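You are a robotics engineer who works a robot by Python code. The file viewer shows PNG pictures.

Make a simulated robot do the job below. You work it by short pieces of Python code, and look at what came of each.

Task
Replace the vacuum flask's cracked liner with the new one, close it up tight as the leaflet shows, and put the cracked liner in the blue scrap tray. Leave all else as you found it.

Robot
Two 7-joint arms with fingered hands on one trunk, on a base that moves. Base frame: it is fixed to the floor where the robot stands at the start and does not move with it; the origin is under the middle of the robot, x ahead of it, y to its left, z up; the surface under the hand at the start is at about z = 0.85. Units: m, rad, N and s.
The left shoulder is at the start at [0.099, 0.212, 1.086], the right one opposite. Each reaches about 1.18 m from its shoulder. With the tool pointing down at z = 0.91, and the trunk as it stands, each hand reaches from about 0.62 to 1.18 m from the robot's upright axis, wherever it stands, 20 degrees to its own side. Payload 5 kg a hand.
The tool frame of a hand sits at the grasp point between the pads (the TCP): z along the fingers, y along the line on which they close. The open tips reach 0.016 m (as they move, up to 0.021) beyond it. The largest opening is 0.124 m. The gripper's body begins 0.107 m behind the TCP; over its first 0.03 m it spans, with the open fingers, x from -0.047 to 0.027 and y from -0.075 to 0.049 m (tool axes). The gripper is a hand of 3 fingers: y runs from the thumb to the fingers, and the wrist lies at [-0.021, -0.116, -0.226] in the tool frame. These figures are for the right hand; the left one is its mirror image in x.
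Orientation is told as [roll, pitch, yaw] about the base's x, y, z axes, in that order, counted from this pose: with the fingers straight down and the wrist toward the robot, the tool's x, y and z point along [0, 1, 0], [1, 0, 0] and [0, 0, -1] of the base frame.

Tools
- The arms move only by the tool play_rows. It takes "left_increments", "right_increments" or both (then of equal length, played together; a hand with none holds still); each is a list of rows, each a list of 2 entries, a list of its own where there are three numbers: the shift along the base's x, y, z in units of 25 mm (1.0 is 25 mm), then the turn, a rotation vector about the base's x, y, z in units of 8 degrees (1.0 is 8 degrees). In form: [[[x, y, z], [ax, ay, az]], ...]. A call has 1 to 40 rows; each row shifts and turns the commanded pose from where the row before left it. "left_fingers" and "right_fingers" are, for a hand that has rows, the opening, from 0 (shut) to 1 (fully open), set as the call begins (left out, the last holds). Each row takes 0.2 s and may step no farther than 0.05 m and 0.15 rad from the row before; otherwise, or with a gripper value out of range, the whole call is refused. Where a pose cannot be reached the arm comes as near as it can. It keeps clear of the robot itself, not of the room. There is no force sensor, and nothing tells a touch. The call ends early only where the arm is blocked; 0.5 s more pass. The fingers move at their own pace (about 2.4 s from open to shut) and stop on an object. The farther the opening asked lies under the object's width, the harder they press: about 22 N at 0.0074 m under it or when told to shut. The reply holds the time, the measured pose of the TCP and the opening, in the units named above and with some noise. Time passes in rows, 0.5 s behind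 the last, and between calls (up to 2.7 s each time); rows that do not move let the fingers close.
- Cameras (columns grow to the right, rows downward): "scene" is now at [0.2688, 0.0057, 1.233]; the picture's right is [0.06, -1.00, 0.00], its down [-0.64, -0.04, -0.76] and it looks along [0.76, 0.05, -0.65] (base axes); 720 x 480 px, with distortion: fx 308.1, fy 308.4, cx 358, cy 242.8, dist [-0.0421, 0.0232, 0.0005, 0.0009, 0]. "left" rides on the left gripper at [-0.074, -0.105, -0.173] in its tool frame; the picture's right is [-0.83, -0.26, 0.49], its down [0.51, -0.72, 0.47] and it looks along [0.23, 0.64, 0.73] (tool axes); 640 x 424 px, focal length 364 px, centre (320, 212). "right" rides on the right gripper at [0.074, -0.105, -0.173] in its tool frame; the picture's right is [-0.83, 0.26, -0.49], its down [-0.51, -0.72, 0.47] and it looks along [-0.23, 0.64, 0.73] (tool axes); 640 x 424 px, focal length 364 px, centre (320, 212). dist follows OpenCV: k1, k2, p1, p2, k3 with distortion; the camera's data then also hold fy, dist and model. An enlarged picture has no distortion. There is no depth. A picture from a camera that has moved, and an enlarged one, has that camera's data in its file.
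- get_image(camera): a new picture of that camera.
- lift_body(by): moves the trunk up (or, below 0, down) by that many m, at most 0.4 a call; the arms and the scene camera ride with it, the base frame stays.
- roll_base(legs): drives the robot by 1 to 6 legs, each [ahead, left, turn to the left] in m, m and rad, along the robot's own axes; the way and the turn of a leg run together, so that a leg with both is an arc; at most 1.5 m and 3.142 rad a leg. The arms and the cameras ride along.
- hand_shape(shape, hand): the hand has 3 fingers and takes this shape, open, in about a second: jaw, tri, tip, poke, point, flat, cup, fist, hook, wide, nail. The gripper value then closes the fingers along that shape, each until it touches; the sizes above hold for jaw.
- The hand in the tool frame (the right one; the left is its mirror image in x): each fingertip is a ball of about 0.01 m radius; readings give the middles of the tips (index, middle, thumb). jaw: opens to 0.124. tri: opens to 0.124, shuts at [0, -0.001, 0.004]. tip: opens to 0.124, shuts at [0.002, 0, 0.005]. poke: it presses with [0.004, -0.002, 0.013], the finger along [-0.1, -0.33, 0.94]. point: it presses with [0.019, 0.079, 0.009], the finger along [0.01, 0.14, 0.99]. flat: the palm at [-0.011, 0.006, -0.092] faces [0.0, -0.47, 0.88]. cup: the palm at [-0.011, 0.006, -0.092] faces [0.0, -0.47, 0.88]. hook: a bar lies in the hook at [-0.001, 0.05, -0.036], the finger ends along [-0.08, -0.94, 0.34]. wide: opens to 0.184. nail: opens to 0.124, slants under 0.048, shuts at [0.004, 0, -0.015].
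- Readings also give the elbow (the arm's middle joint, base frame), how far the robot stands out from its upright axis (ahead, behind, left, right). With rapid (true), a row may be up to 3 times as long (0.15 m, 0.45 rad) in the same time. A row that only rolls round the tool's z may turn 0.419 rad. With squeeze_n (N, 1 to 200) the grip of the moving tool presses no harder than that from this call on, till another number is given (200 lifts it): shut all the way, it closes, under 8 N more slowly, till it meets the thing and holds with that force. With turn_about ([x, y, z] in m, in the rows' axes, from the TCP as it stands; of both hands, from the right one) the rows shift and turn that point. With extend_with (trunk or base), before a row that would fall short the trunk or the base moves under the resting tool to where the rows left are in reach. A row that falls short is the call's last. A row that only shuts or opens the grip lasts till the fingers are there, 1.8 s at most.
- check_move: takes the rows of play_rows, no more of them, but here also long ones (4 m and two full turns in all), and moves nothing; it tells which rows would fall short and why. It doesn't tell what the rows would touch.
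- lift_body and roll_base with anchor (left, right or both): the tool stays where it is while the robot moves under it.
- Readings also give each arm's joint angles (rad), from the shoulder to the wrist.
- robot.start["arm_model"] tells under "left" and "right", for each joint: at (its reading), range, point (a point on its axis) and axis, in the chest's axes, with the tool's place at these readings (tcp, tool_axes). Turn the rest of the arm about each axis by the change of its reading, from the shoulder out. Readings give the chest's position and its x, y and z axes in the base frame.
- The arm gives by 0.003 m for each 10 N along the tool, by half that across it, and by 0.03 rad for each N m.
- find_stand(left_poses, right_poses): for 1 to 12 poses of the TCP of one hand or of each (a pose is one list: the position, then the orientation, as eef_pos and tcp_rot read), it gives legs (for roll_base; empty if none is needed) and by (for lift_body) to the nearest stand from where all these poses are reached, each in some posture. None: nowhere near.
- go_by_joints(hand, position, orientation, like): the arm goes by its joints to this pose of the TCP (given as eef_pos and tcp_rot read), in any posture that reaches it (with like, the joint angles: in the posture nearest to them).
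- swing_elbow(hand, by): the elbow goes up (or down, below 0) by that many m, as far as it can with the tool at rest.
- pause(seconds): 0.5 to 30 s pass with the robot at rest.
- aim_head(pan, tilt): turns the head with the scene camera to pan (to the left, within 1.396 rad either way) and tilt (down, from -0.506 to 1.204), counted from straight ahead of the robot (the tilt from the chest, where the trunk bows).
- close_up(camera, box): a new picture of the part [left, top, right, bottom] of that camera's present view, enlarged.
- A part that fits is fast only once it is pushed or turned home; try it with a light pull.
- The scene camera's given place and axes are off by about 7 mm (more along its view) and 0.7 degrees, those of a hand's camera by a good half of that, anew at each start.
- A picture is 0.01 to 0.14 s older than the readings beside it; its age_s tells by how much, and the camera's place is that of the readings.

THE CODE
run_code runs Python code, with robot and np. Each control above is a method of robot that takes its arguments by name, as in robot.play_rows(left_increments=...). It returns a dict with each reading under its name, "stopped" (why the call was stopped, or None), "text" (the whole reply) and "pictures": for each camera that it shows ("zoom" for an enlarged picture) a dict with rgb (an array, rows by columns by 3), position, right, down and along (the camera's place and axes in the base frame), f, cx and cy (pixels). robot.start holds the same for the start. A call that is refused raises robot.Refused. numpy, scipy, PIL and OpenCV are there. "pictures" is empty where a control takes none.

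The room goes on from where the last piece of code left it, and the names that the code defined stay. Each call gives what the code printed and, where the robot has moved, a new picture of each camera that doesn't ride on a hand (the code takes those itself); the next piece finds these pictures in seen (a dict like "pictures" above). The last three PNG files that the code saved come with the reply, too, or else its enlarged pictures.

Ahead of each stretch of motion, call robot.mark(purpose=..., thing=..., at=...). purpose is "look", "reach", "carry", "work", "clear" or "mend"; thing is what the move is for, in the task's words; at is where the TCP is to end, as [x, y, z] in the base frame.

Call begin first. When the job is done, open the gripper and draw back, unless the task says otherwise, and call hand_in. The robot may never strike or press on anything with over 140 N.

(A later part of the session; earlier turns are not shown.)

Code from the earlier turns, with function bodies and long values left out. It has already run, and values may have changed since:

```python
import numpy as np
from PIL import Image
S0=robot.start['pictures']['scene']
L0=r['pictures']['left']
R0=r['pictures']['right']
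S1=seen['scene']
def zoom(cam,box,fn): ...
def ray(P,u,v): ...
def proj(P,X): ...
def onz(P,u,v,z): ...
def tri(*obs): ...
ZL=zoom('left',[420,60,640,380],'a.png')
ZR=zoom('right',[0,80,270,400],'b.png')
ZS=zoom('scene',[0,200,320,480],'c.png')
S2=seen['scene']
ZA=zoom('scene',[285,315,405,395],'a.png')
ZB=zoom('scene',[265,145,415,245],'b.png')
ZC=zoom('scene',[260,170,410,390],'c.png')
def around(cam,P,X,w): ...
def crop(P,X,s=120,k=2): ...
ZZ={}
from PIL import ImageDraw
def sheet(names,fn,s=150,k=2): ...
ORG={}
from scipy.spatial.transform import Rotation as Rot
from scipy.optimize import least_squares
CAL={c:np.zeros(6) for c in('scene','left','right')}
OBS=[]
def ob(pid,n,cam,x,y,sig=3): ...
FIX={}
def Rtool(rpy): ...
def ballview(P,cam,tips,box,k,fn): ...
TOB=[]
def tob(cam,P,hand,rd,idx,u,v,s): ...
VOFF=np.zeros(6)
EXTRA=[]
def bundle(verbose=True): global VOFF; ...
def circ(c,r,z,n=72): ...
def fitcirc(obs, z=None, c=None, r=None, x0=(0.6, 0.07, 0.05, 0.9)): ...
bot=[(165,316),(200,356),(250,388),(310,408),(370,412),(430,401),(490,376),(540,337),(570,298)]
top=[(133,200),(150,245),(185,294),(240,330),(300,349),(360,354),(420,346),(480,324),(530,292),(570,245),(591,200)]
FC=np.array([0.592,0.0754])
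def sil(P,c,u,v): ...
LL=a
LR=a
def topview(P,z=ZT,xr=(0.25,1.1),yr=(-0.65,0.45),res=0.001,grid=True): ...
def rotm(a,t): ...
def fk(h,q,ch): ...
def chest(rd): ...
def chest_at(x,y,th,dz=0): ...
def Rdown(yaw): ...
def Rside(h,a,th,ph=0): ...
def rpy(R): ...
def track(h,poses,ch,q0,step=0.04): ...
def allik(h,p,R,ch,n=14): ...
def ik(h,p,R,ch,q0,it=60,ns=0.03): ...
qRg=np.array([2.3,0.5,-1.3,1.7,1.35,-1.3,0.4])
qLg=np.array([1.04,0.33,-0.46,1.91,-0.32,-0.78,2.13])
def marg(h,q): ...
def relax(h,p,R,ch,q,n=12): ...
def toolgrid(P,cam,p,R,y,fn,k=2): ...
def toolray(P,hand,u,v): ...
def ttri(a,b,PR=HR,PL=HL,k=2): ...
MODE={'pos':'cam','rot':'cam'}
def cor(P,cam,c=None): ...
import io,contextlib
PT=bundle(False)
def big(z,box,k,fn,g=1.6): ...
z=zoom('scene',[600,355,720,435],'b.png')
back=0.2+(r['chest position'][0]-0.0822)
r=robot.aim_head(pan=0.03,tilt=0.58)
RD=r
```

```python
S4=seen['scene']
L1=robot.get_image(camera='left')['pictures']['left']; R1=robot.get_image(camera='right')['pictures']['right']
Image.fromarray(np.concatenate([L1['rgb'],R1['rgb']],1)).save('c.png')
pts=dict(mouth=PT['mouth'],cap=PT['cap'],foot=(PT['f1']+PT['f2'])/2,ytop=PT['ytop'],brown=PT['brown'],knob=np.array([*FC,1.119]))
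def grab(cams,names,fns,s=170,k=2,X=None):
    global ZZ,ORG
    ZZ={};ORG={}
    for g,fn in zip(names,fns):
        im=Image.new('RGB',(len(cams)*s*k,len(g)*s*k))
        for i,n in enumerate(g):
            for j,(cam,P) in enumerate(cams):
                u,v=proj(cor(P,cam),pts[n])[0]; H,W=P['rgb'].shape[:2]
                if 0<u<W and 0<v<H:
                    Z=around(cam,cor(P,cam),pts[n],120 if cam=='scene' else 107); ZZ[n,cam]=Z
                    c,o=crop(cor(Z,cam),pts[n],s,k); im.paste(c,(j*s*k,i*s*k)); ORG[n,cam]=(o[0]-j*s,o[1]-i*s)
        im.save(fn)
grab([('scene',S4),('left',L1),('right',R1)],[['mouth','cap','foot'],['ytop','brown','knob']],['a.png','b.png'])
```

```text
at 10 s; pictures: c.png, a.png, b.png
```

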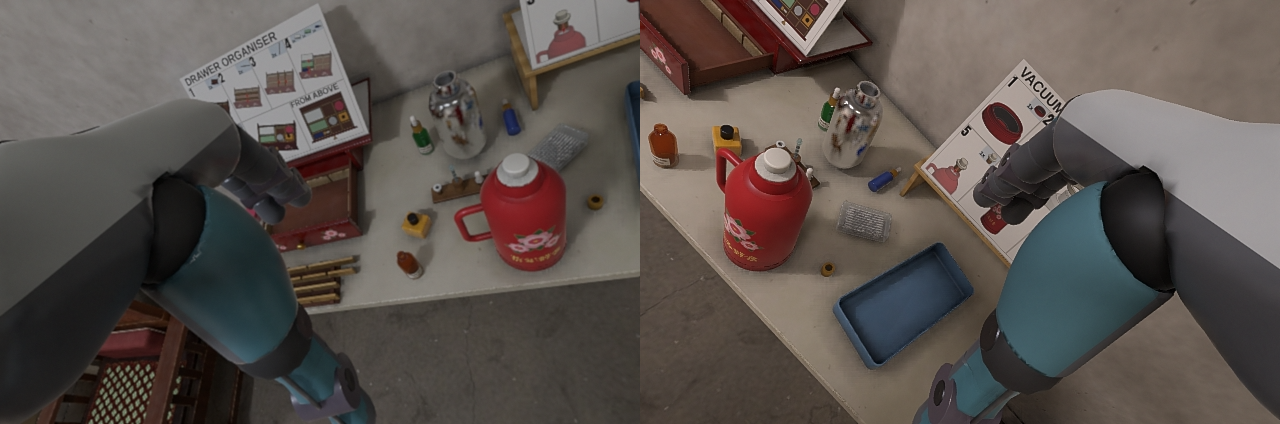

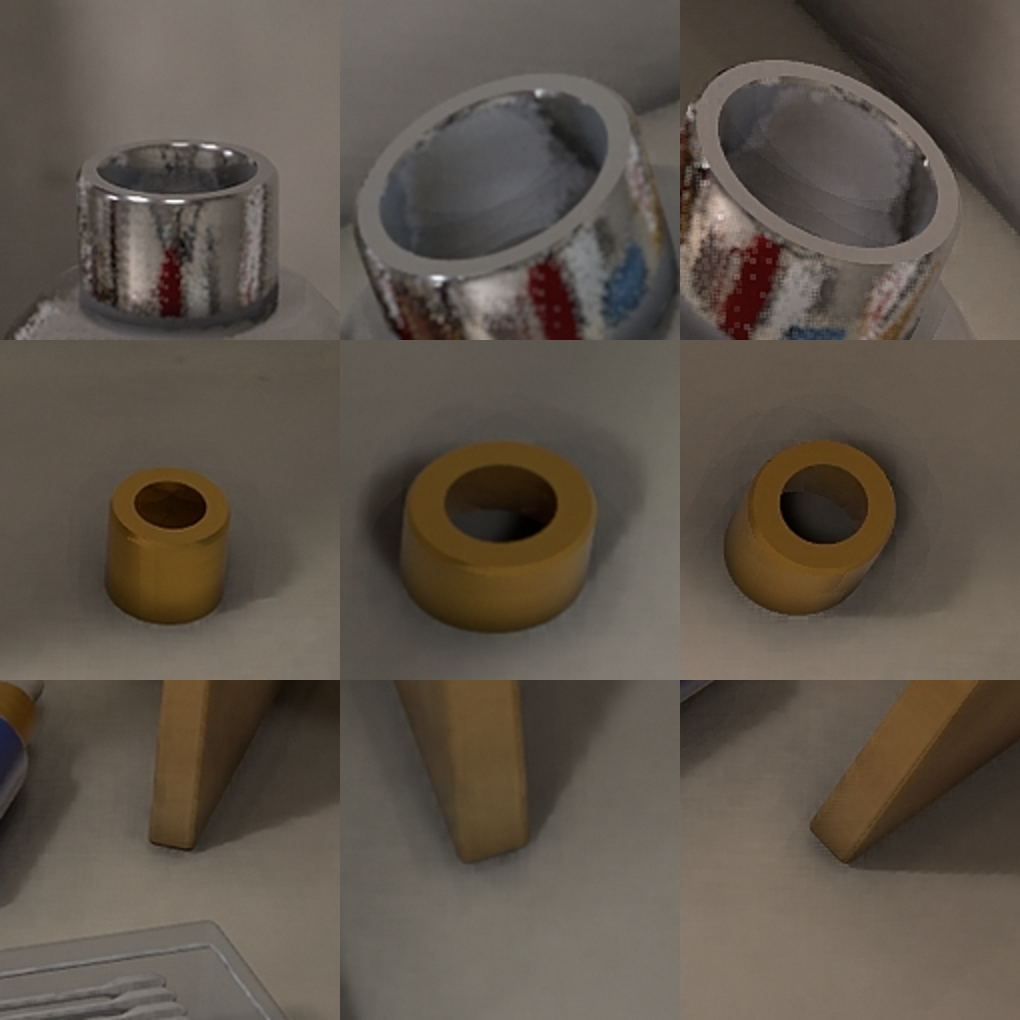

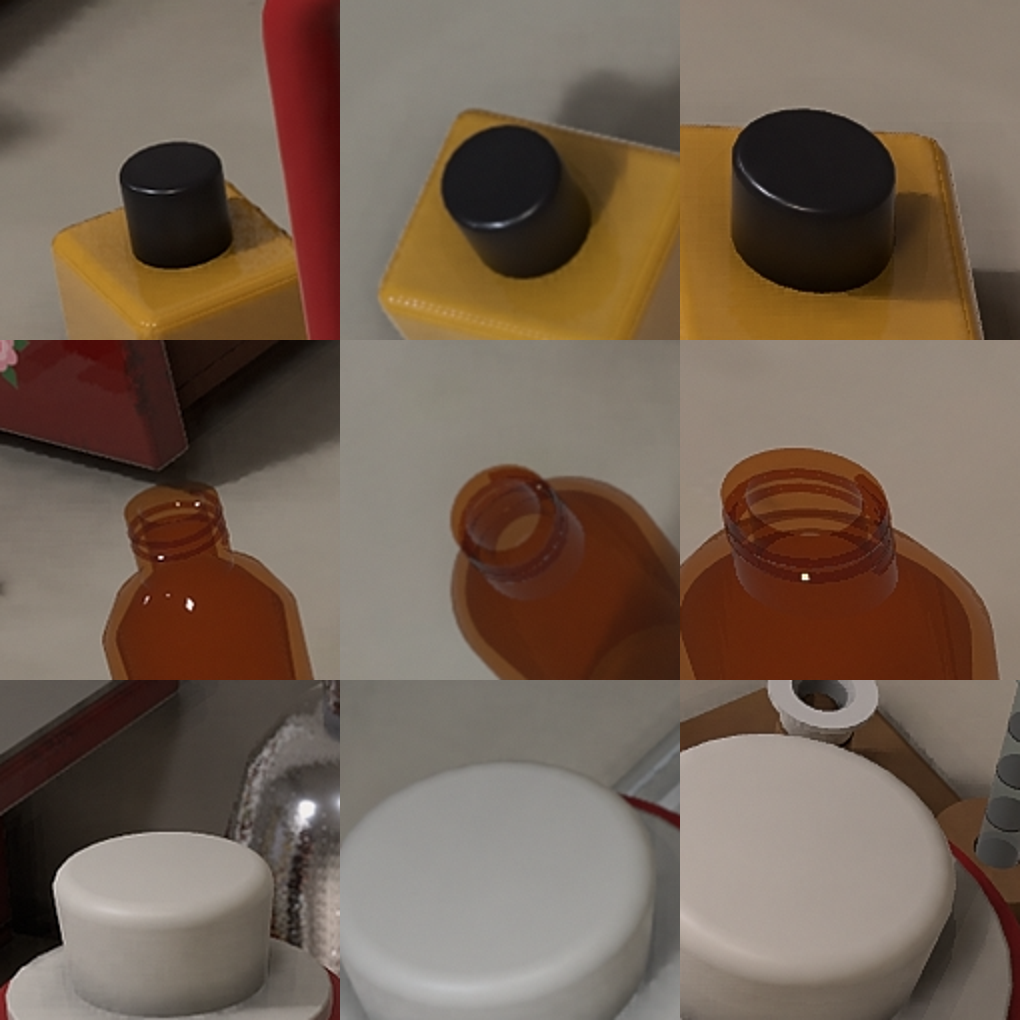

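```python
for a in [('mouth','mouth','scene',177,168,2),('mouth','mouth','left',494,175,2),('mouth','mouth','right',828,161,2),
 ('cap','cap','scene',170,505,1),('cap','cap','left',501,504,1),('cap','cap','right',824,504,1),
 ('f1','foot','scene',149,844),('f1','foot','left',465,864),('f1','foot','right',810,828),
 ('f2','foot','scene',194,849),('f2','foot','left',528,846),('f2','foot','right',848,864),
 ('ytop','ytop','scene',171,167,2),('ytop','ytop','left',502,174,2),('ytop','ytop','right',814,158,2),
 ('brown','brown','scene',171,510),('brown','brown','left',501,511),('brown','brown','right',804,492),
 ('knob','knob','scene',163,871,3),('knob','knob','left',492,872,5),('knob','knob','right',790,853,6)]: ob(*a)
EXTRA[:]=[lambda PT,C:[(PT['f1'][2]-0.85)/0.01]]
PT=bundle()
BS=around('scene',cor(S4,'scene'),[*FC,0.865],120);BL=around('left',cor(L1,'left'),[*FC,0.865],107);BR=around('right',cor(R1,'right'),[*FC,0.865],107)
for z,f in zip((BS,BL,BR),'abc'): big(z,(0,0,z['rgb'].shape[1],z['rgb'].shape[0]),1,f+'.png',1.3)
```

```text
scene [-0.0065  0.0104  0.0142  0.0026 -0.0015 -0.0012] [0.0006 0.0012 0.0006 0.0016 0.0012 0.0011]
left [-0.0008  0.0046 -0.0029  0.0016  0.0095  0.0047] [0.0009 0.0009 0.0013 0.0015 0.0014 0.0013]
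right [-0.0078  0.0008  0.0036 -0.0035  0.0055  0.0087] [0.0009 0.0009 0.0012 0.0014 0.0012 0.0012]
voff [-0.001   0.0006  0.0013 -0.0022 -0.0003  0.0024]
blue [ 0.9133 -0.0816  0.8593] [0.002  0.0009 0.0026]
brown [0.6501 0.291  0.9388] [0.0011 0.0006 0.0018]
cap [ 0.5984 -0.0537  0.8655] [0.001  0.0005 0.0018]
f1 [ 0.8557 -0.1099  0.8467] [0.0014 0.0007 0.0021]
f2 [ 0.8515 -0.1199  0.8473] [0.0014 0.0007 0.0021]
green [0.924  0.1204 0.9674] [0.0019 0.0005 0.0022]
knob [0.5912 0.0769 1.1144] [0.0014 0.0005 0.0017]
mouth [0.8538 0.0508 1.0741] [0.0015 0.0004 0.0017]
ytop [0.7348 0.2368 0.9051] [0.0012 0.0005 0.002 ]
[ 1.6  0.1 -1.7 -0.  -1.3  0.2  0.9 -0.2 -2.2 -0.6  1.   0.5 -0.5 -0.3
 -1.9 -0.5  0.7  0.6 -1.  -1.5 -2.5 -0.   1.   0.7 -0.2 -1.1 -1.5 -0.2
 -0.4 -0.7 -0.4  0.6  0.7 -0.1 -0.2  0.1  0.9 -0.2 -0.6  0.  -1.3 -0.1
  1.2 -0.1  0.7 -0.2 -0.3  0.6 -0.1  1.1  3.5 -0.2  0.6 -0.1  0.8  0.
  0.9 -0.5 -0.1  0.4  1.5 -0.5  0.6 -0.1 -0.7 -0.6 -0.   0.3  0.3  0.5
 -0.6 -1.3  0.1  0.8 -0.   1.  -1.5 -0.3  0.3  0.7  1.8  0.4 -0.1 -0.9
  1.   1.3  1.  -0.1 -0.4  0.5  0.1  0.1  1.8  1.7  0.6 -1.3 -0.8 -1.3
  1.3 -1.5 -3.6 -0.6 -1.6 -0.4 -0.   1.9 -0.4  0.9 -1.3  0.9 -0.4  0.9]
at 10 s; pictures: a.png, b.png, c.png
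```

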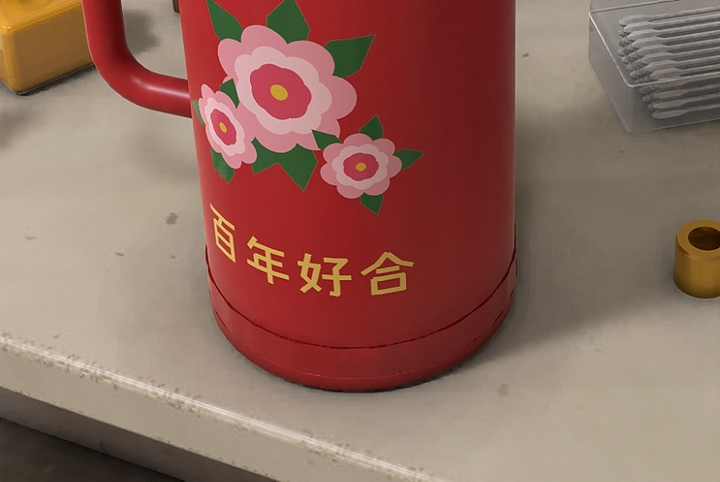

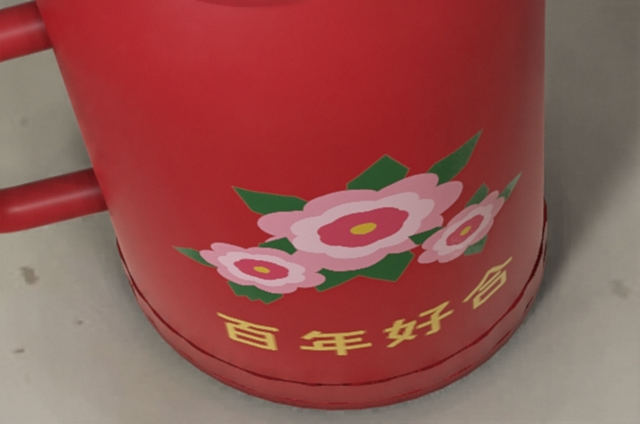

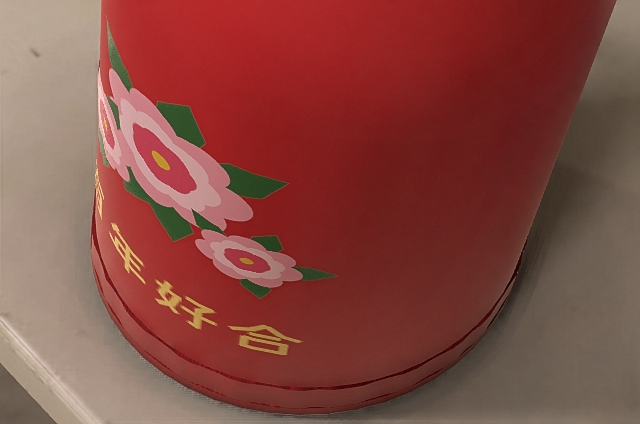

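```python
for o in OBS[:20]: o[2]['old']=True
for P in (ZA,ZB,ZC,S0,S1,S2,L0,R0,ZL,ZR,ZS,LL,LR): P['old']=True
for t in TOB: t[1]['old']=False
S1b=dict(S1); S1b['old']=True
STO=np.zeros(3)
cor0=cor
def cor(P,cam,c=None,sto=None):
    Q=cor0(P,cam,c)
    if P.get('old'):
        s=STO if sto is None else sto; Rz=rotm([0,0,1.],s[2]); Q['position']=Rz@Q['position']+[s[0],s[1],0]
        for k in ('right','down','along'): Q[k]=Rz@Q[k]
    return Q
def bundle(verbose=True):
    global VOFF,STO
    ids=sorted({o[0] for o in OBS}-set(FIX)); cams=['scene','left','right']
    X0=[tri(*[(cor(o[2],o[1]),o[3],o[4]) for o in OBS if o[0]==i])[0] for i in ids]
    sg=np.array([.005,.005,.008,.007,.007,.007]); n0=27
    def res(x):
        out=[]
        C={c:x[6*k:6*k+6] for k,c in enumerate(cams)}
        for pid,cam,P,u,v,s in OBS:
            X=FIX[pid] if pid in FIX else x[n0+3*ids.index(pid):n0+3+3*ids.index(pid)]
            out+=list((proj(cor(P,cam,C[cam],x[24:27]),X)[0]-[u,v])/s)
        for cam,P,hand,p,R,t,idx,u,v,s in TOB:
            o=(x[18:21] if idx<2 else x[21:24])*([-1,1,1] if hand=='left' else [1,1,1])
            out+=list((proj(cor0(P,cam,C[cam]),p+R@(t+o))[0]-[u,v])/(1.5*s))
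        for c in cams: out+=list(C[c]/(sg*(1 if c=='scene' else .55)))
        out+=list(x[18:24]/np.array([.0007,.003,.004,.002,.003,.004])); out+=list(x[24:27]/0.003)
        for f in EXTRA: out+=list(f({i:x[n0+3*k:n0+3+3*k] for k,i in enumerate(ids)},C))
        return np.array(out)
    s=least_squares(res,np.concatenate([CAL[c] for c in cams]+[VOFF,STO]+X0),x_scale=1e-3,loss='soft_l1',f_scale=2)
    for k,c in enumerate(cams): CAL[c]=s.x[6*k:6*k+6]
    VOFF=s.x[18:24]; STO=s.x[24:27]
    cov=np.linalg.inv(s.jac.T@s.jac); sd=np.sqrt(np.diag(cov))
    PT={i:s.x[n0+3*k:n0+3+3*k] for k,i in enumerate(ids)}
    if verbose:
        for k,c in enumerate(cams): print(c,CAL[c],sd[6*k:6*k+6])
        print('voff',VOFF,'sto',STO)
        for k,i in enumerate(ids): print(i,PT[i],sd[n0+3*k:n0+3+3*k])
        f=s.fun[:2*len(OBS)].reshape(-1,2); print('rms',np.sqrt((f**2).mean()),[(o[0],o[1],np.round(x,1)) for o,x in zip(OBS,f) if np.abs(x).max()>2])
    return PT
for pid,l in dict(fl1=[('scene',BS,278,92),('left',BL,364,228),('right',BR,160,160),('scene',ZC,332,310)],fl2=[('scene',BS,361,167),('left',BL,466,231),('right',BR,246,261),('scene',ZA,351,100)],
  sp1=[('scene',BS,172,218),('left',BL,29,276),('right',BR,36,52),('scene',ZA,101,76)],sp2=[('scene',BS,503,390),('scene',ZA,564,424)]).items():
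    for cam,P,u,v in l: OBS.append((pid,cam,P,u,v,1.5))
EXTRA[:]=[lambda PT,C:[(PT['sp1'][2]-0.85)/0.01,(PT['sp1'][2]-PT['sp2'][2])/0.0005,(PT['sp1'][2]-(PT['f1'][2]+PT['f2'][2])/2+0.001)/0.001]]
PT=bundle()
ZT=PT['sp1'][2]
BSc,BLc,BRc=cor(BS,'scene'),cor(BL,'left'),cor(BR,'right')
print(fitcirc([(cor(ZA,'scene'),bot),(BSc,[(225,335),(260,367),(310,387),(365,392),(420,384),(470,358),(503,322)]),(BLc,[(160,337),(215,378),(280,402),(345,410),(420,398),(480,366),(525,318)]),(BRc,[(125,337),(180,381),(240,405),(310,416),(380,405),(440,376),(490,328)])],z=ZT))
print(fitcirc([(cor(ZA,'scene'),top),(BSc,[(208,265),(235,310),(280,338),(350,348),(420,337),(480,305),(510,265)]),(BLc,[(140,297),(195,345),(260,376),(340,385),(420,375),(480,343),(525,290)]),(BRc,[(110,285),(160,336),(230,374),(310,389),(380,379),(440,352),(490,305)])]))
```

```text
scene [-0.003   0.0093  0.0128  0.0024 -0.0093 -0.0033] [0.0011 0.0017 0.0009 0.002  0.0023 0.0016]
left [ 0.0006  0.0044 -0.0053 -0.0013  0.0042  0.001 ] [0.0013 0.0013 0.0016 0.0024 0.0026 0.0018]
right [-0.0066  0.0031  0.005   0.004   0.0025  0.0055] [0.0014 0.0013 0.0015 0.0026 0.0023 0.0018]
voff [-0.0009 -0.0009  0.0002 -0.0029 -0.0015  0.0012] sto [ 0.0004  0.002  -0.0002]
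blue [ 0.9152 -0.0777  0.8598] [0.0041 0.0017 0.0032]
brown [0.6493 0.2931 0.9396] [0.0026 0.0012 0.0023]
cap [ 0.6005 -0.0525  0.8651] [0.0027 0.0009 0.0025]
f1 [ 0.8575 -0.1063  0.8475] [0.0037 0.0014 0.0027]
f2 [ 0.8532 -0.1162  0.8483] [0.0037 0.0014 0.0027]
fl1 [0.5369 0.0945 0.9777] [0.0022 0.0007 0.0022]
fl2 [0.5351 0.0693 0.9493] [0.0022 0.0007 0.0023]
green [0.9251 0.1241 0.9674] [0.0036 0.0014 0.0026]
knob [0.5912 0.0778 1.1153] [0.0023 0.0007 0.0021]
mouth [0.8543 0.0536 1.075 ] [0.0031 0.001  0.0021]
sp1 [0.6251 0.1584 0.848 ] [0.0026 0.001  0.0025]
sp2 [0.537  0.0228 0.8479] [0.0023 0.0008 0.0026]
ytop [0.7347 0.2395 0.9055] [0.0029 0.0012 0.0024]
rms 6.15783289607637 [('f1', 'right', array([-2.4, -0.2])), ('f2', 'right', array([-3. ,  0.3])), ('cap', 'right', array([3. , 0.4])), ('sp1', 'right', array([ 62.3, -14.3]))]
(array([0.5918, 0.0775]), np.float64(0.05780199342183043), np.float64(0.8480031305059789), np.float64(0.0015160165871121178))
(array([0.5919, 0.0781]), np.float64(0.057435809037961506), np.float64(0.8680774468268817), np.float64(0.0013321722826718854))
at 10 s; pictures: none, as the robot has not moved
```

```python
OBS[:]=[o for o in OBS if not(o[0]=='sp1' and o[1]=='right')]
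PT=bundle(False); ZT=0.848; FC=np.array([0.592,0.0778]); print(PT['sp1'],PT['knob'])
BSc=cor(BS,'scene'); print('handle underside',[onz(BSc,190,117,z) for z in (0.915,0.92,0.925,0.93)], tri((BSc,190,99),(cor(BL,'left'),103,190)))
CMD={h:(np.array(RD[h+'_eef_pos']),Rtool(RD[h+'_tcp_rot'])) for h in('left','right')}
def meas(h,rd=None):
    rd=rd or RD; return np.array(rd[h+'_eef_pos']),Rtool(rd[h+'_tcp_rot'])
def seg(p0,R0,p1,R1,v=0.03,w=0.13,n=None):
    rv=Rot.from_matrix(R1@R0.T).as_rotvec(); dp=np.array(p1)-p0
    n=n or max(1,int(np.ceil(max(np.linalg.norm(dp)/v,np.linalg.norm(rv)/w)-1e-9)))
    return [[list(map(float,dp/n/0.025)),list(map(float,rv/n/np.radians(8)))] for _ in range(n)]
def rows(h,wps,start=None):
    p,R=start or CMD[h]; out=[]
    for wp in wps:
        o=wp[2] if len(wp)>2 else {}; out+=seg(p,R,np.array(wp[0],float),wp[1],**o); p,R=np.array(wp[0],float),wp[1]
    return out
RH=Rside('left',-28,6,4); PH=np.array([*FC,ZT+0.0255])
PRE=PH-0.11*np.array([*RH[:2,2],0])+[0,0,0.02]
print(robot.check_move(left_increments=rows('left',[(PRE,RH,dict(v=0.049,w=0.149))]))['text'])
print(robot.check_move(right_increments=rows('right',[([*FC,1.19],Rdown(-50),dict(v=0.049,w=0.149))]))['text'])
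ch=chest(RD)
qL,e,P=relax('left',PRE,RH,ch,qLg); print(e,qL,P[3])
q,e,P=relax('right',[*FC,1.19],Rdown(40),ch,qRg); qR=track('right',[([*FC,1.19],Rdown(-50))],ch,q)[0]; print(qR[0],qR[1],qR[2][3]); qR=qR[0]
for h,q1 in (('left',qL),('right',qR)):
    q0=np.array(RD[h+'_joint angles'])
    for s in np.linspace(0,1,9):
        p,R,P,_=fk(h,q0+(q1-q0)*s,ch); print(h,p,R[:,2],'elbow',P[3])
```

```text
[0.6259 0.1585 0.8474] [0.5904 0.0778 1.1155]
handle underside [array([0.6043, 0.1405, 0.915 ]), array([0.5978, 0.1389, 0.92  ]), array([0.5913, 0.1373, 0.925 ]), array([0.5847, 0.1356, 0.93  ])] (array([0.6011, 0.1362, 0.9276]), [0.002970570915098271, 0.0029705709150981727])
left hand would fall short: row 7, 8, 9, 10, 11, 12 (row 7: joint 4 at its end (1 is at the shoulder); short by 0.031 m and 0.105 rad; another posture of the arm reaches the last pose; with extend_with the robot looks for a place from which the rows are in reach)
left fingertips at the last pose, as now bent (base frame): [[0.534, 0.188, 0.907], [0.533, 0.19, 0.882], [0.463, 0.065, 0.889]]
right hand would fall short: row 3, 4, 5, 6, 7 (row 3: joint 2 at its end (1 is at the shoulder); short by 0.022 m and 0.052 rad; another posture of the arm reaches the last pose; with extend_with the robot looks for a place from which the rows are in reach)
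right fingertips at the last pose, as now bent (base frame): [[0.645, 0.029, 1.185], [0.626, 0.012, 1.184], [0.546, 0.133, 1.187]]
2.588861069488071e-12 [ 0.4429  0.2664 -0.3543  2.2656 -0.7458 -0.8271  2.28  ] [-0.1185  0.3244  0.7115]
[ 2.6691  0.1394 -1.8173  1.4132  1.5555 -1.8119  2.0035] 8.308217835593988e-09 [ 0.3077 -0.2457  1.4203]
left [0.4116 0.2918 1.3973] [-0.0029 -0.0009 -1.    ] elbow [-0.0539  0.5574  1.5048]
left [0.4649 0.4221 1.3126] [ 0.1202 -0.0802 -0.9895] elbow [-0.0563  0.6305  1.4042]
left [0.4988 0.5119 1.1994] [ 0.2384 -0.1327 -0.962 ] elbow [-0.0614  0.6754  1.2879]
left [0.5185 0.5497 1.0748] [ 0.3545 -0.1754 -0.9184] elbow [-0.069   0.6888  1.164 ]
left [0.5288 0.5324 0.9587] [ 0.4736 -0.2251 -0.8514] elbow [-0.0784  0.6697  1.0408]
left [0.5324 0.4652 0.8703] [ 0.5966 -0.2906 -0.748 ] elbow [-0.089   0.6194  0.9268]
left [0.5296 0.3618 0.8253] [ 0.7163 -0.3678 -0.5928] elbow [-0.0999  0.5412  0.8298]
left [0.5183 0.2421 0.833 ] [ 0.8168 -0.437  -0.3765] elbow [-0.11    0.4406  0.7564]
left [0.4954 0.1292 0.8935] [ 0.8781 -0.4669 -0.1045] elbow [-0.1185  0.3244  0.7115]
right [ 0.401  -0.1243  1.3807] [-0.0004 -0.0006 -1.    ] elbow [-0.0138 -0.4703  1.5718]
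right [ 0.4245 -0.2274  1.5258] [ 0.2557  0.8625 -0.4367] elbow [-0.1101 -0.583   1.4826]
right [ 0.4423 -0.4401  1.635 ] [0.4583 0.6555 0.6002] elbow [-0.1406 -0.6596  1.3488]
right [ 0.5064 -0.6514  1.5717] [ 0.5655 -0.2664  0.7805] elbow [-0.0919 -0.691   1.2161]
right [ 0.6488 -0.6665  1.3975] [ 0.7831 -0.6175  0.0736] elbow [ 0.0204 -0.6737  1.1303]
right [ 0.7731 -0.4575  1.2646] [ 0.7823 -0.1814 -0.5958] elbow [ 0.1573 -0.6106  1.1193]
right [ 0.7798 -0.1767  1.2089] [ 0.4109  0.2473 -0.8775] elbow [ 0.272  -0.51    1.1837]
right [0.6924 0.0187 1.1842] [ 0.0586  0.2679 -0.9616] elbow [ 0.3271 -0.3838  1.2975]
right [0.592  0.0778 1.19  ] [ 0.  0. -1.] elbow [ 0.3077 -0.2457  1.4203]
at 10 s; pictures: scene
```

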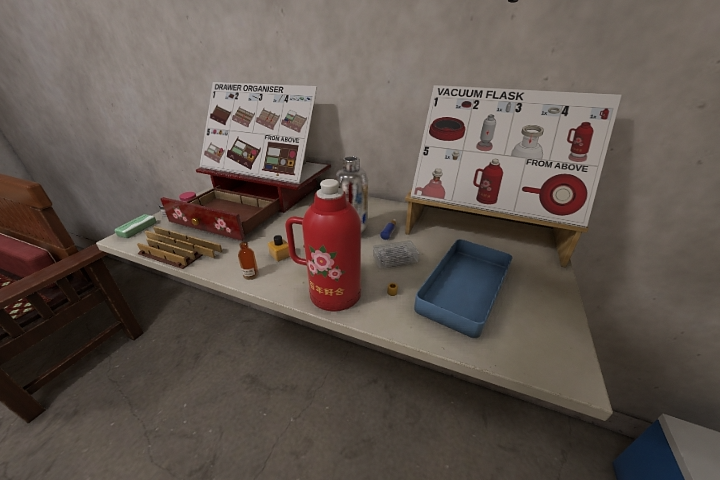

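```python
def jdev(h,q0,q1,ch):
    ps=np.array([fk(h,q0+(q1-q0)*s,ch)[0] for s in np.linspace(0,1,21)]); a,b=ps[0],ps[-1]; d=b-a
    t=np.clip((ps-a)@d/(d@d),0,1); return round(float(np.linalg.norm(ps-a-t[:,None]*d,axis=1).max()),3),round(float(min(a[2],b[2])-ps[:,2].min()),3),round(float(ps[:,0].max()),3)
q0=np.array(RD['left_joint angles'])
for p,R in [((0.46,0.2,0.97),Rside('left',-35,20,4)),((0.45,0.3,1.0),Rside('left',-40,30,4)),((0.44,0.38,1.02),Rside('left',-40,35,4))]:
    sols=allik('left',p,R,ch,20); out=[(jdev('left',q0,x[1],ch),round(x[0],2),np.round(x[1],2)) for x in sols if x[1][1]<1.5 and x[1][5]<0]
    out.sort(key=lambda x:x[0][0]); print(p)
    for o in out[:4]: print('  ',o)
q0=np.array(RD['right_joint angles'])
for p,y in [((0.55,0.0,1.28),-60),((0.52,-0.15,1.3),-30),((0.52,-0.3,1.3),30),((0.52,-0.3,1.3),100)]:
    sols=allik('right',p,Rdown(y),ch,20); out=[(jdev('right',q0,x[1],ch),round(x[0],2),np.round(x[1],2)) for x in sols]
    out.sort(key=lambda x:x[0][0]); print(p,y)
    for o in out[:8]: print('  ',o)
```

```text
(0.46, 0.2, 0.97)
(0.45, 0.3, 1.0)
(0.44, 0.38, 1.02)
   ((0.078, 0.0, 0.467), 0.07, array([ 0.24,  1.07,  0.43,  2.44,  0.61, -1.06,  1.83]))
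   ((0.094, 0.0, 0.518), 0.07, array([-0.87,  1.42,  1.28,  2.44,  0.42, -0.81,  2.35]))
   ((0.169, 0.0, 0.44), 0.07, array([ 0.88,  0.05,  0.63,  2.44,  0.45, -1.74,  0.78]))
   ((0.173, 0.0, 0.44), 0.07, array([ 0.91,  0.02,  0.65,  2.44,  0.43, -1.76,  0.74]))
(0.55, 0.0, 1.28) -60
   ((0.425, 0.093, 0.561), 0.03, array([ 2.79,  0.26, -1.78,  1.47, -1.49,  1.98, -1.07]))
   ((0.425, 0.093, 0.561), 0.03, array([ 2.78,  0.26, -1.78,  1.47, -1.49,  1.98, -1.07]))
   ((0.612, 0.02, 0.754), 0.06, array([ 2.81,  0.25, -1.82,  1.47,  1.68, -1.95,  2.07]))
(0.52, -0.15, 1.3) -30
   ((0.002, 0.0, 0.52), 0.03, array([-0.04,  2.54,  1.05,  1.8 , -1.44,  1.51, -1.62]))
   ((0.002, 0.0, 0.52), 0.03, array([-0.04,  2.54,  1.05,  1.8 , -1.44,  1.51, -1.62]))
   ((0.312, 0.0, 0.622), 0.03, array([-0.04,  2.54,  1.05,  1.8 ,  1.7 , -1.51,  1.52]))
   ((0.312, 0.0, 0.622), 0.03, array([-0.04,  2.54,  1.05,  1.8 ,  1.7 , -1.51,  1.52]))
   ((0.312, 0.0, 0.622), 0.03, array([-0.04,  2.54,  1.05,  1.8 ,  1.7 , -1.51,  1.52]))
   ((0.319, 0.0, 0.623), 0.06, array([-0.11,  2.51,  1.15,  1.8 ,  1.65, -1.58,  1.53]))
   ((0.321, 0.0, 0.624), 0.07, array([-0.13,  2.5 ,  1.18,  1.8 ,  1.63, -1.6 ,  1.53]))
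   ((0.356, 0.0, 0.625), 0.1, array([-0.5 ,  2.46,  1.66,  1.8 ,  1.4 , -1.91,  1.51]))
(0.52, -0.3, 1.3) 30
   ((0.023, 0.0, 0.52), 0.03, array([-0.31,  2.09,  1.38,  1.71, -1.26,  1.31, -2.97]))
   ((0.024, 0.0, 0.52), 0.04, array([-0.35,  2.08,  1.44,  1.71, -1.28,  1.34, -2.97]))
   ((0.085, 0.0, 0.542), 0.03, array([ 0.37,  2.53,  0.25,  1.71, -0.44,  0.8 ,  2.81]))
   ((0.282, 0.0, 0.649), 0.03, array([ 0.37,  2.53,  0.25,  1.71,  2.71, -0.8 , -0.34]))
   ((0.301, 0.0, 0.644), 0.24, array([ 0.25,  2.33,  0.53,  1.71,  2.35, -0.94, -0.08]))
   ((0.307, 0.039, 0.52), 0.08, array([ 2.02,  0.84, -0.59,  1.71, -1.71,  1.86, -2.93]))
   ((0.311, 0.0, 0.644), 0.32, array([ 0.16,  2.24,  0.7 ,  1.71,  2.21, -1.02,  0.01]))
   ((0.315, 0.0, 0.644), 0.35, array([ 0.11,  2.21,  0.78,  1.71,  2.16, -1.06,  0.04]))
(0.52, -0.3, 1.3) 100
   ((0.069, 0.001, 0.543), 0.03, array([ 0.03,  2.54,  0.46,  1.3 , -0.08,  1.54,  1.57]))
   ((0.069, 0.001, 0.543), 0.03, array([ 0.03,  2.54,  0.46,  1.3 , -0.08,  1.54,  1.57]))
   ((0.072, 0.0, 0.545), 0.07, array([ 0.  ,  2.5 ,  0.54,  1.3 , -0.14,  1.54,  1.62]))
   ((0.32, 0.096, 0.544), 0.05, array([ 2.92,  0.82, -2.11,  1.3 , -0.46,  1.62,  1.87]))
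   ((0.343, 0.063, 0.528), 0.14, array([ 2.37,  0.85, -1.19,  1.3 , -0.91,  1.87,  2.17]))
   ((0.388, 0.007, 0.729), 0.06, array([-0.12,  2.38,  0.82,  1.3 ,  2.8 , -1.58, -1.37]))
   ((0.39, 0.006, 0.729), 0.09, array([-0.14,  2.37,  0.86,  1.3 ,  2.77, -1.59, -1.35]))
   ((0.394, 0.005, 0.729), 0.14, array([-0.18,  2.35,  0.95,  1.3 ,  2.73, -1.6 , -1.31]))
at 10 s; pictures: none, as the robot has not moved
```

```python
q0=np.array(RD['left_joint angles']); best=[]
for p,R in [((0.50,0.30,0.99),Rside('left',-35,30,4)),((0.50,0.36,1.0),Rside('left',-35,35,4)),((0.49,0.24,0.97),Rside('left',-32,22,4))]:
    sols=allik('left',p,R,ch,30); out=[(jdev('left',q0,x[1],ch),round(x[0],2),x[1],x[2][3]) for x in sols if x[1][1]<1.5 and x[1][5]<0]
    out.sort(key=lambda x:x[0][0]); print(p)
    for o in out[:8]:
        t=track('left',[(PRE,RH),(PH,RH)],ch,o[2]); print('  ',o[0],o[1],np.round(o[2],2),o[3],[(round(x[1],3),marg('left',x[0])) for x in t],np.round(t[-1][0],2))
```

```text
(0.5, 0.3, 0.99)
   (0.192, 0.007, 0.5) 0.1 [ 0.67  0.32  0.19  2.41  0.24 -1.36  1.36] [-0.013   0.3663  0.7327] [(np.float64(0.0), 0.25), (np.float64(0.0), 0.4)] [ 0.58 -0.   -0.28  2.01 -0.76 -0.66  2.12]
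   (0.206, 0.003, 0.501) 0.1 [ 0.76 -0.02  0.34  2.41  0.19 -1.44  0.99] [0.0314 0.2132 0.717 ] [(np.float64(0.0), 0.12), (np.float64(0.0), 0.1)] [ 0.52 -0.3  -0.07  2.01 -0.52 -0.46  1.62]
   (0.212, 0.001, 0.501) 0.1 [ 0.8  -0.11  0.4   2.41  0.17 -1.46  0.88] [0.0472 0.1694 0.7238] [(np.float64(0.0), 0.06), (np.float64(0.0), 0.06)] [ 0.52 -0.34 -0.04  2.01 -0.47 -0.44  1.54]
   (0.213, 0.0, 0.505) 0.1 [ 0.93  1.31 -0.57  2.41  0.17 -1.11  2.48] [-0.0206  0.6671  1.0559] [(np.float64(0.0), 0.25), (np.float64(0.0), 0.5)] [ 0.69  0.27 -0.51  2.01 -0.81 -0.89  2.43]
   (0.217, 0.0, 0.501) 0.1 [ 0.83 -0.19  0.44  2.41  0.16 -1.47  0.79] [0.0603 0.1358 0.7327] [(np.float64(0.0), 0.05), (np.float64(0.0), 0.06)] [ 0.52 -0.34 -0.04  2.01 -0.47 -0.44  1.54]
   (0.218, 0.0, 0.501) 0.1 [ 0.84 -0.2   0.45  2.41  0.16 -1.48  0.78] [0.0629 0.1294 0.7348] [(np.float64(0.0), 0.05), (np.float64(0.0), 0.06)] [ 0.52 -0.34 -0.04  2.01 -0.47 -0.44  1.54]
   (0.219, 0.0, 0.501) 0.1 [ 0.85 -0.22  0.46  2.41  0.15 -1.48  0.76] [0.0662 0.1216 0.7376] [(np.float64(0.0), 0.05), (np.float64(0.0), 0.06)] [ 0.52 -0.34 -0.04  2.01 -0.47 -0.44  1.54]
   (0.224, 0.0, 0.501) 0.1 [ 0.88 -0.28  0.5   2.41  0.14 -1.49  0.69] [0.0771 0.0963 0.7478] [(np.float64(0.0), 0.05), (np.float64(0.0), 0.06)] [ 0.52 -0.34 -0.04  2.01 -0.47 -0.44  1.54]
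(0.5, 0.36, 1.0)
   (0.137, 0.0, 0.5) 0.15 [ 0.57  1.05  0.04  2.36  0.42 -1.17  1.96] [-0.0621  0.6268  0.9425] [(np.float64(0.0), 0.25), (np.float64(0.0), 0.5)] [ 0.64  0.16 -0.41  2.01 -0.8  -0.8   2.32]
   (0.142, 0.0, 0.5) 0.15 [ 0.59  0.88  0.11  2.36  0.42 -1.24  1.77] [-0.0539  0.5817  0.8775] [(np.float64(0.0), 0.25), (np.float64(0.0), 0.5)] [ 0.63  0.14 -0.39  2.01 -0.8  -0.78  2.29]
   (0.145, 0.0, 0.5) 0.15 [ 0.61  0.81  0.14  2.36  0.42 -1.27  1.7 ] [-0.0485  0.5598  0.8531] [(np.float64(0.0), 0.25), (np.float64(0.0), 0.5)] [ 0.62  0.13 -0.38  2.01 -0.8  -0.77  2.28]
   (0.146, 0.0, 0.5) 0.15 [ 0.61  0.78  0.15  2.36  0.42 -1.29  1.67] [-0.046   0.5502  0.8435] [(np.float64(0.0), 0.25), (np.float64(0.0), 0.5)] [ 0.62  0.13 -0.38  2.01 -0.8  -0.77  2.27]
   (0.175, 0.0, 0.5) 0.15 [ 0.76  0.26  0.35  2.36  0.33 -1.5   1.13] [0.0279 0.3446 0.7359] [(np.float64(0.0), 0.25), (np.float64(0.0), 0.33)] [ 0.56 -0.07 -0.23  2.01 -0.72 -0.61  2.02]
   (0.234, 0.0, 0.5) 0.13 [ 1.05 -0.27  0.67  2.36  0.12 -1.65  0.5 ] [0.1471 0.105  0.7822] [(np.float64(0.0), 0.06), (np.float64(0.0), 0.06)] [ 0.52 -0.34 -0.04  2.01 -0.47 -0.44  1.54]
   (0.246, 0.0, 0.5) 0.08 [ 1.1  -0.33  0.72  2.36  0.08 -1.66  0.42] [0.1622 0.0796 0.8001] [(np.float64(0.0), 0.06), (np.float64(0.0), 0.06)] [ 0.52 -0.34 -0.04  2.01 -0.47 -0.44  1.54]
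   (0.249, 0.0, 0.5) 0.06 [ 1.11 -0.34  0.73  2.36  0.08 -1.66  0.41] [0.1654 0.0744 0.8042] [(np.float64(0.0), 0.06), (np.float64(0.0), 0.06)] [ 0.52 -0.34 -0.04  2.01 -0.47 -0.44  1.54]
(0.49, 0.24, 0.97)
   (0.229, 0.015, 0.497) 0.06 [ 0.66 -0.34  0.33  2.45  0.09 -1.2   0.85] [-0.0175  0.0597  0.7301] [(np.float64(0.0), 0.06), (np.float64(0.0), 0.06)] [ 0.52 -0.34 -0.04  2.01 -0.47 -0.44  1.54]
   (0.23, 0.029, 0.498) 0.06 [ 0.56  0.39 -0.04  2.45 -0.04 -1.18  1.71] [-0.0628  0.3923  0.7352] [(np.float64(0.0), 0.25), (np.float64(0.0), 0.5)] [ 0.61  0.11 -0.37  2.01 -0.79 -0.76  2.26]
   (0.23, 0.013, 0.498) 0.03 [ 0.67 -0.37  0.34  2.45  0.09 -1.2   0.82] [-0.0139  0.0485  0.7348] [(np.float64(0.0), 0.06), (np.float64(0.0), 0.06)] [ 0.52 -0.34 -0.04  2.01 -0.47 -0.44  1.54]
   (0.234, 0.027, 0.5) 0.06 [ 0.57  0.57 -0.13  2.45 -0.06 -1.19  1.92] [-0.0565  0.466   0.774 ] [(np.float64(0.0), 0.25), (np.float64(0.0), 0.5)] [ 0.63  0.15 -0.4   2.01 -0.8  -0.78  2.3 ]
   (0.245, 0.021, 0.503) 0.06 [ 0.66  0.85 -0.32  2.45 -0.1  -1.21  2.24] [-0.0337  0.562   0.8583] [(np.float64(0.0), 0.25), (np.float64(0.0), 0.5)] [ 0.65  0.2  -0.44  2.01 -0.81 -0.83  2.36]
   (0.26, 0.015, 0.504) 0.06 [ 0.8   1.03 -0.52  2.45 -0.13 -1.24  2.47] [-0.0087  0.612   0.9325] [(np.float64(0.0), 0.25), (np.float64(0.0), 0.5)] [ 0.68  0.25 -0.49  2.01 -0.81 -0.87  2.41]
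   (0.289, 0.011, 0.504) 0.06 [ 1.1   1.19 -0.9   2.45 -0.14 -1.27  2.7 ] [0.0231 0.6445 1.0169] [(np.float64(0.0), 0.24), (np.float64(0.0), 0.37)] [ 0.82  0.44 -0.71  2.01 -0.79 -1.05  2.63]
at 10 s; pictures: none, as the robot has not moved
```

```python
def show(r,hs=('left','right')):
    for h in hs:
        p,R=meas(h,r); print(h,'pos',p,'d(mm)',np.round((p-CMD[h][0])*1000,1),'drot(deg)',np.round(np.degrees(Rot.from_matrix(R@CMD[h][1].T).as_rotvec()),1),'open',r[h+'_opening'],'q',r[h+'_joint angles'],'tips',r[h+'_fingertips'])
    print('t',r['time'],'stopped',r['stopped'])
def play(L=None,R=None,lf=None,rf=None,sq=None,pad=0,quiet=False,**kw):
    global RD
    rw={}; Z=[[0.,0.,0.],[0.,0.,0.]]
    for h,w in (('left',L),('right',R)):
        if w is not None: rw[h]=rows(h,w)
    n=max(len(v) for v in rw.values())+pad
    for h in rw: kw[h+'_increments']=rw[h]+[Z]*(n-len(rw[h]))
    if lf is not None: kw['left_fingers']=float(lf)
    if rf is not None: kw['right_fingers']=float(rf)
    if sq is not None: kw['squeeze_n']=sq
    r=robot.play_rows(**kw); RD=r
    for h,w in (('left',L),('right',R)):
        if w: CMD[h]=(np.array(w[-1][0],float),w[-1][1])
    if r['stopped'] or 'short' in r['text']: print(r['text'])
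    if not quiet: show(r,list(rw))
    return r
def gbj(h,p,R,like):
    global RD
    r=robot.go_by_joints(hand=h,position=[float(x) for x in p],orientation=[float(x) for x in rpy(R)],like=[float(x) for x in like]); RD=r; CMD[h]=(np.array(p,float),R); show(r,[h]); return r
def pic(cam,fn=None):
    P=robot.get_image(camera=cam)['pictures'][cam]
    if fn: Image.fromarray(P['rgb']).save(fn)
    return P
T1=np.array([0.50,0.32,0.99]); RT1=Rside('left',-35,30,4)
q,e,P=ik('left',T1,RT1,ch,[0.62,0.7,0.05,2.39,0.3,-1.25,1.7],ns=0); print(q,e,jdev('left',np.array(RD['left_joint angles']),q,ch))
robot.mark(purpose='reach',thing='base of the vacuum flask',at=[float(x) for x in PH])
r=robot.hand_shape(shape='wide',hand='left'); print(r['left_opening'],r['left_fingertips'])
gbj('left',T1,RT1,q)
c=robot.check_move(left_increments=rows('left',[(PRE,RH),(PH,RH)])); print(c['text'])
if 'short' not in c['text']:
    play(L=[(PRE,RH)],lf=0.8)
L2=pic('left','a.png')
```

```text
[ 0.5972  0.6887  0.086   2.3957  0.2918 -1.2326  1.7191] 2.425590133400477e-14 (0.169, 0.003, 0.5)
0.1814 [[-0.0097, 0.101, -0.0188], [0.0158, 0.0986, -0.0154], [-0.0011, -0.1035, -0.0187]]
left pos [0.5    0.3202 0.9904] d(mm) [0.  0.2 0.4] drot(deg) [ 0.1  0.  -0.1] open 0.183 q [0.686, 1.223, -0.262, 2.395, 0.216, -1.086, 2.327] tips [[-0.0084, 0.1013, -0.0192], [0.0163, 0.1013, -0.0184], [-0.0008, -0.1025, -0.0197]]
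t 14.8 stopped None
every row is in reach
left fingertips at the last pose, as now bent (base frame): [[0.623, 0.174, 0.891], [0.623, 0.176, 0.866], [0.525, -0.003, 0.868]]
left pos [0.4952 0.1298 0.8932] d(mm) [-0.2  0.6 -0.3] drot(deg) [-0.1  0.1 -0.1] open 0.1477 q [0.593, 0.536, -0.585, 2.26, -0.792, -1.051, 2.574] tips [[-0.0086, 0.0832, -0.0034], [0.0157, 0.0832, -0.0019], [0.0001, -0.0839, -0.0046]]
t 16.9 stopped None
at 17 s; pictures: scene, a.png
```

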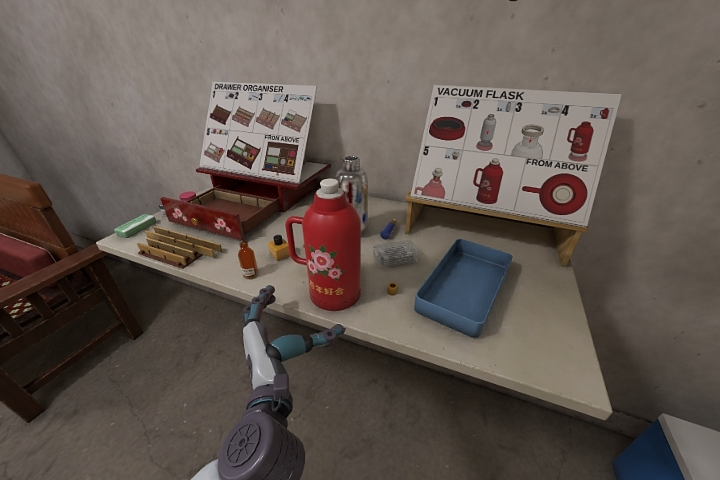

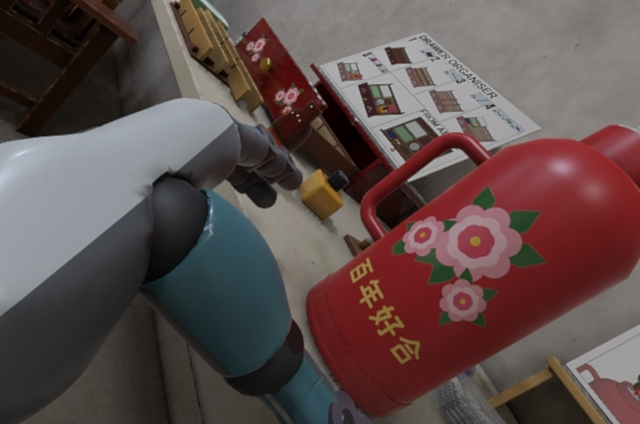

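```python
def overlay(P,cam,curves,fn,k=1,g=1.3,pts_=()):
    Q=cor(P,cam); im=Image.fromarray(np.clip(P['rgb']*float(g),0,255).astype(np.uint8)); im=im.resize((int(im.size[0]*k),int(im.size[1]*k)),Image.BICUBIC); d=ImageDraw.Draw(im)
    for c in curves:
        for u,v in (proj(Q,c)+0.5)*k: d.ellipse([u-.8,v-.8,u+.8,v+.8],fill=(0,255,0))
    for X in pts_:
        u,v=(proj(Q,X)[0]+0.5)*k; d.line([u-6,v,u+6,v],fill=(0,255,255)); d.line([u,v-6,u,v+6],fill=(0,255,255))
    im.save(fn); return im
Z1=zoom('left',[390,200,550,330],'a.png'); overlay(Z1,'left',[],'a.png',pts_=[PT['fl1'],PT['fl2']])
Z2=zoom('left',[230,255,480,424],'b.png'); overlay(Z2,'left',[circ(FC,0.058,ZT),circ(FC,0.058,ZT+0.0215)],'b.png',k=2,pts_=[PT['sp1']])
Z3=zoom('left',[215,115,375,221],'c.png'); overlay(Z3,'left',[],'c.png',pts_=[PT['ytop']]+[meas('left')[0]+meas('left')[1]@t for t in RD['left_fingertips']])
print(proj(cor(Z1,'left'),[PT['fl1'],PT['fl2']]),proj(cor(Z3,'left'),PT['ytop']))
```

```text
[[333.3478 127.1004]
 [290.7126 326.0904]] [[512.4736 235.0722]]
at 17 s; pictures: a.png, b.png, c.png
```

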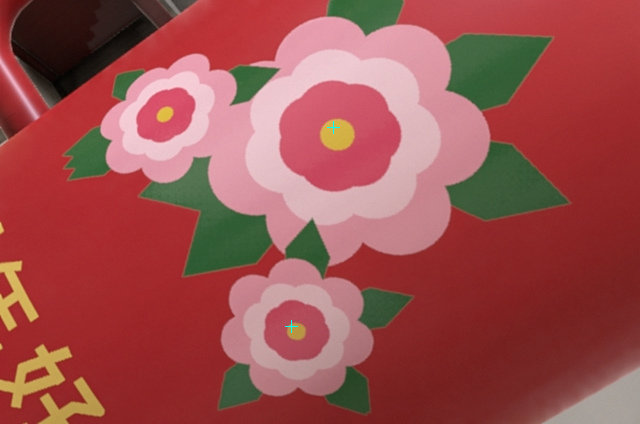

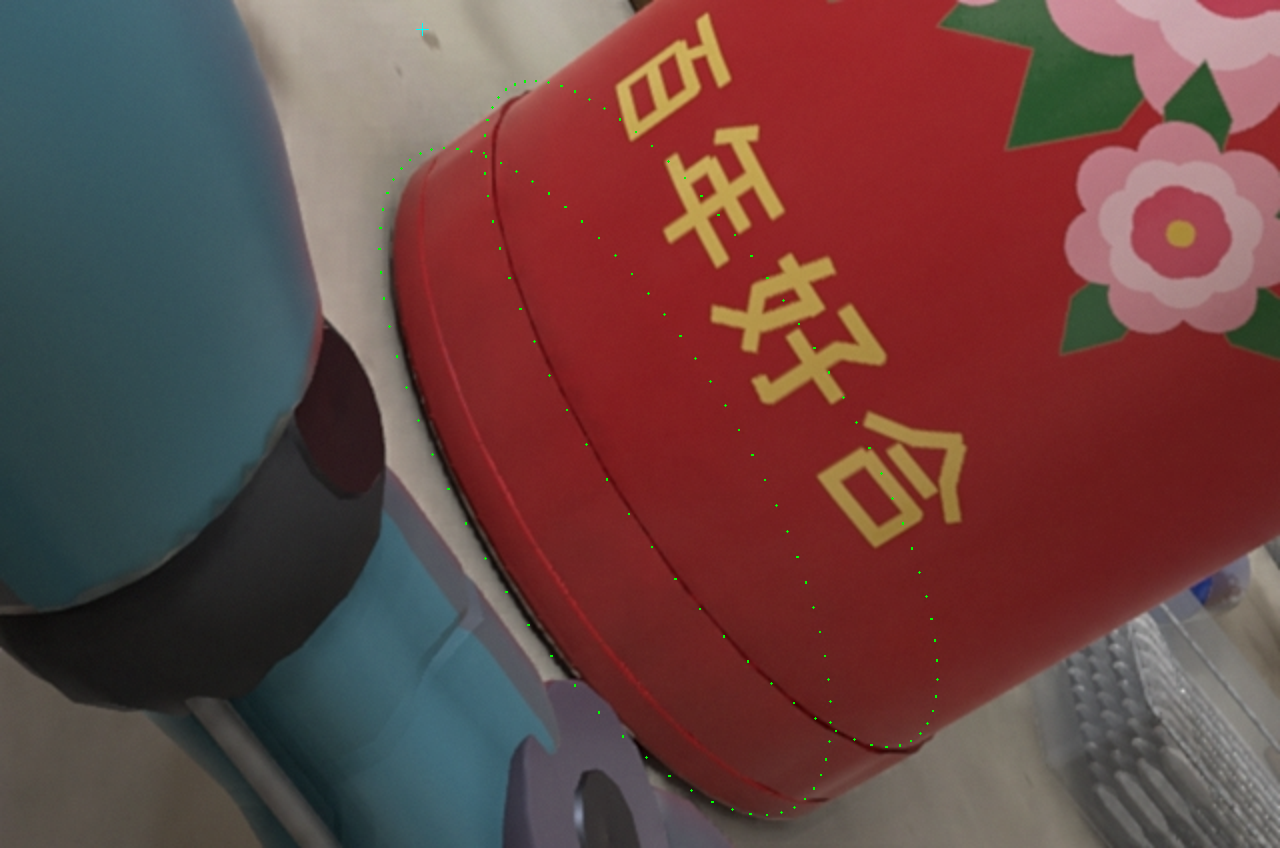

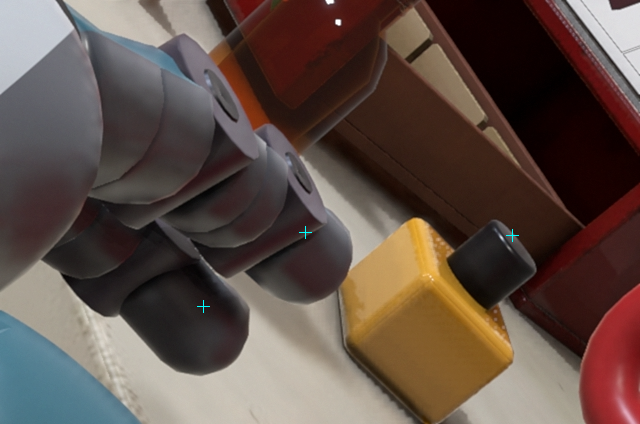

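```python
OBS+= [('fl1','left',Z1,337,134,1.5),('fl2','left',Z1,297,331,1.5),('sp1','left',Z2,215.2,19.3,1.5),('ytop','left',Z3,518,244,2)]
PT=bundle()
Z2c=cor(Z2,'left'); BSc,BLc,BRc=cor(BS,'scene'),cor(BL,'left'),cor(BR,'right')
t2=[(x/2,y/2) for x,y in [(526,93),(497,135),(496,215),(525,315),(580,425),(640,525),(720,630),(800,710),(880,751)]]
ct=fitcirc([(Z2c,t2),(cor(ZA,'scene'),top),(BSc,[(208,265),(235,310),(280,338),(350,348),(420,337),(480,305),(510,265)]),(BLc,[(140,297),(195,345),(260,376),(340,385),(420,375),(480,343),(525,290)]),(BRc,[(110,285),(160,336),(230,374),(310,389),(380,379),(440,352),(490,305)])]); print(ct)
print(fitcirc([(Z2c,[(x/2,y/2) for x,y in [(390,265),(408,365),(450,485),(505,585),(560,665),(700,797)]])],c=ct[0],r=0.057))
for n,p in dict(a=(560,72),b=(650,2),c=(1060,662),d=(1270,542)).items(): print(sil(Z2c,ct[0],p[0]/2,p[1]/2))
```

```text
scene [-0.0037  0.0091  0.0132  0.0033 -0.0073 -0.0027] [0.0009 0.0009 0.0007 0.0014 0.0017 0.0015]
left [-0.      0.0042 -0.0056  0.0013  0.0038  0.0023] [0.0007 0.0008 0.0011 0.0015 0.0015 0.0016]
right [-0.006   0.002   0.0044  0.003   0.0035  0.0064] [0.0011 0.0009 0.0011 0.0019 0.0019 0.0015]
voff [-0.0011  0.0001 -0.0004 -0.0028 -0.0012  0.0008] sto [ 0.001   0.0015 -0.0002]
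blue [ 0.9171 -0.0789  0.86  ] [0.0027 0.0014 0.0023]
brown [0.6514 0.2931 0.9396] [0.0012 0.001  0.0011]
cap [ 0.6018 -0.053   0.8651] [0.0014 0.0006 0.0011]
f1 [ 0.8596 -0.1076  0.8472] [0.0021 0.0009 0.0014]
f2 [ 0.8552 -0.1175  0.848 ] [0.0021 0.0009 0.0014]
fl1 [0.5383 0.0944 0.9777] [0.001  0.0005 0.0007]
fl2 [0.5363 0.0691 0.9497] [0.001  0.0005 0.0007]
green [0.9271 0.1232 0.9681] [0.0022 0.001  0.0018]
knob [0.5924 0.0775 1.1157] [0.0014 0.0006 0.0011]
mouth [0.856  0.0528 1.0756] [0.0018 0.0007 0.001 ]
sp1 [0.6287 0.1581 0.8467] [0.0014 0.0008 0.001 ]
sp2 [0.5394 0.0225 0.8467] [0.0013 0.0006 0.0011]
ytop [0.737  0.2392 0.9054] [0.0014 0.0009 0.0009]
rms 0.8295963347918026 [('cap', 'right', array([-2.1, -0. ])), ('f1', 'right', array([-2.2, -0.3])), ('f2', 'right', array([-2.8,  0.2])), ('cap', 'right', array([ 3.4, -0.2]))]
(array([0.5931, 0.0776]), np.float64(0.05754494300217278), np.float64(0.8688776725289248), np.float64(0.0012103532263812791))
(array([0.5931, 0.0776]), 0.057, np.float64(0.8471832013741935), np.float64(0.0006639921933987644))
(0.0566, 0.8783)
(0.0572, 0.898)
(-0.0574, 0.8947)
(-0.0574, 0.9296)
at 17 s; pictures: none, as the robot has not moved
```

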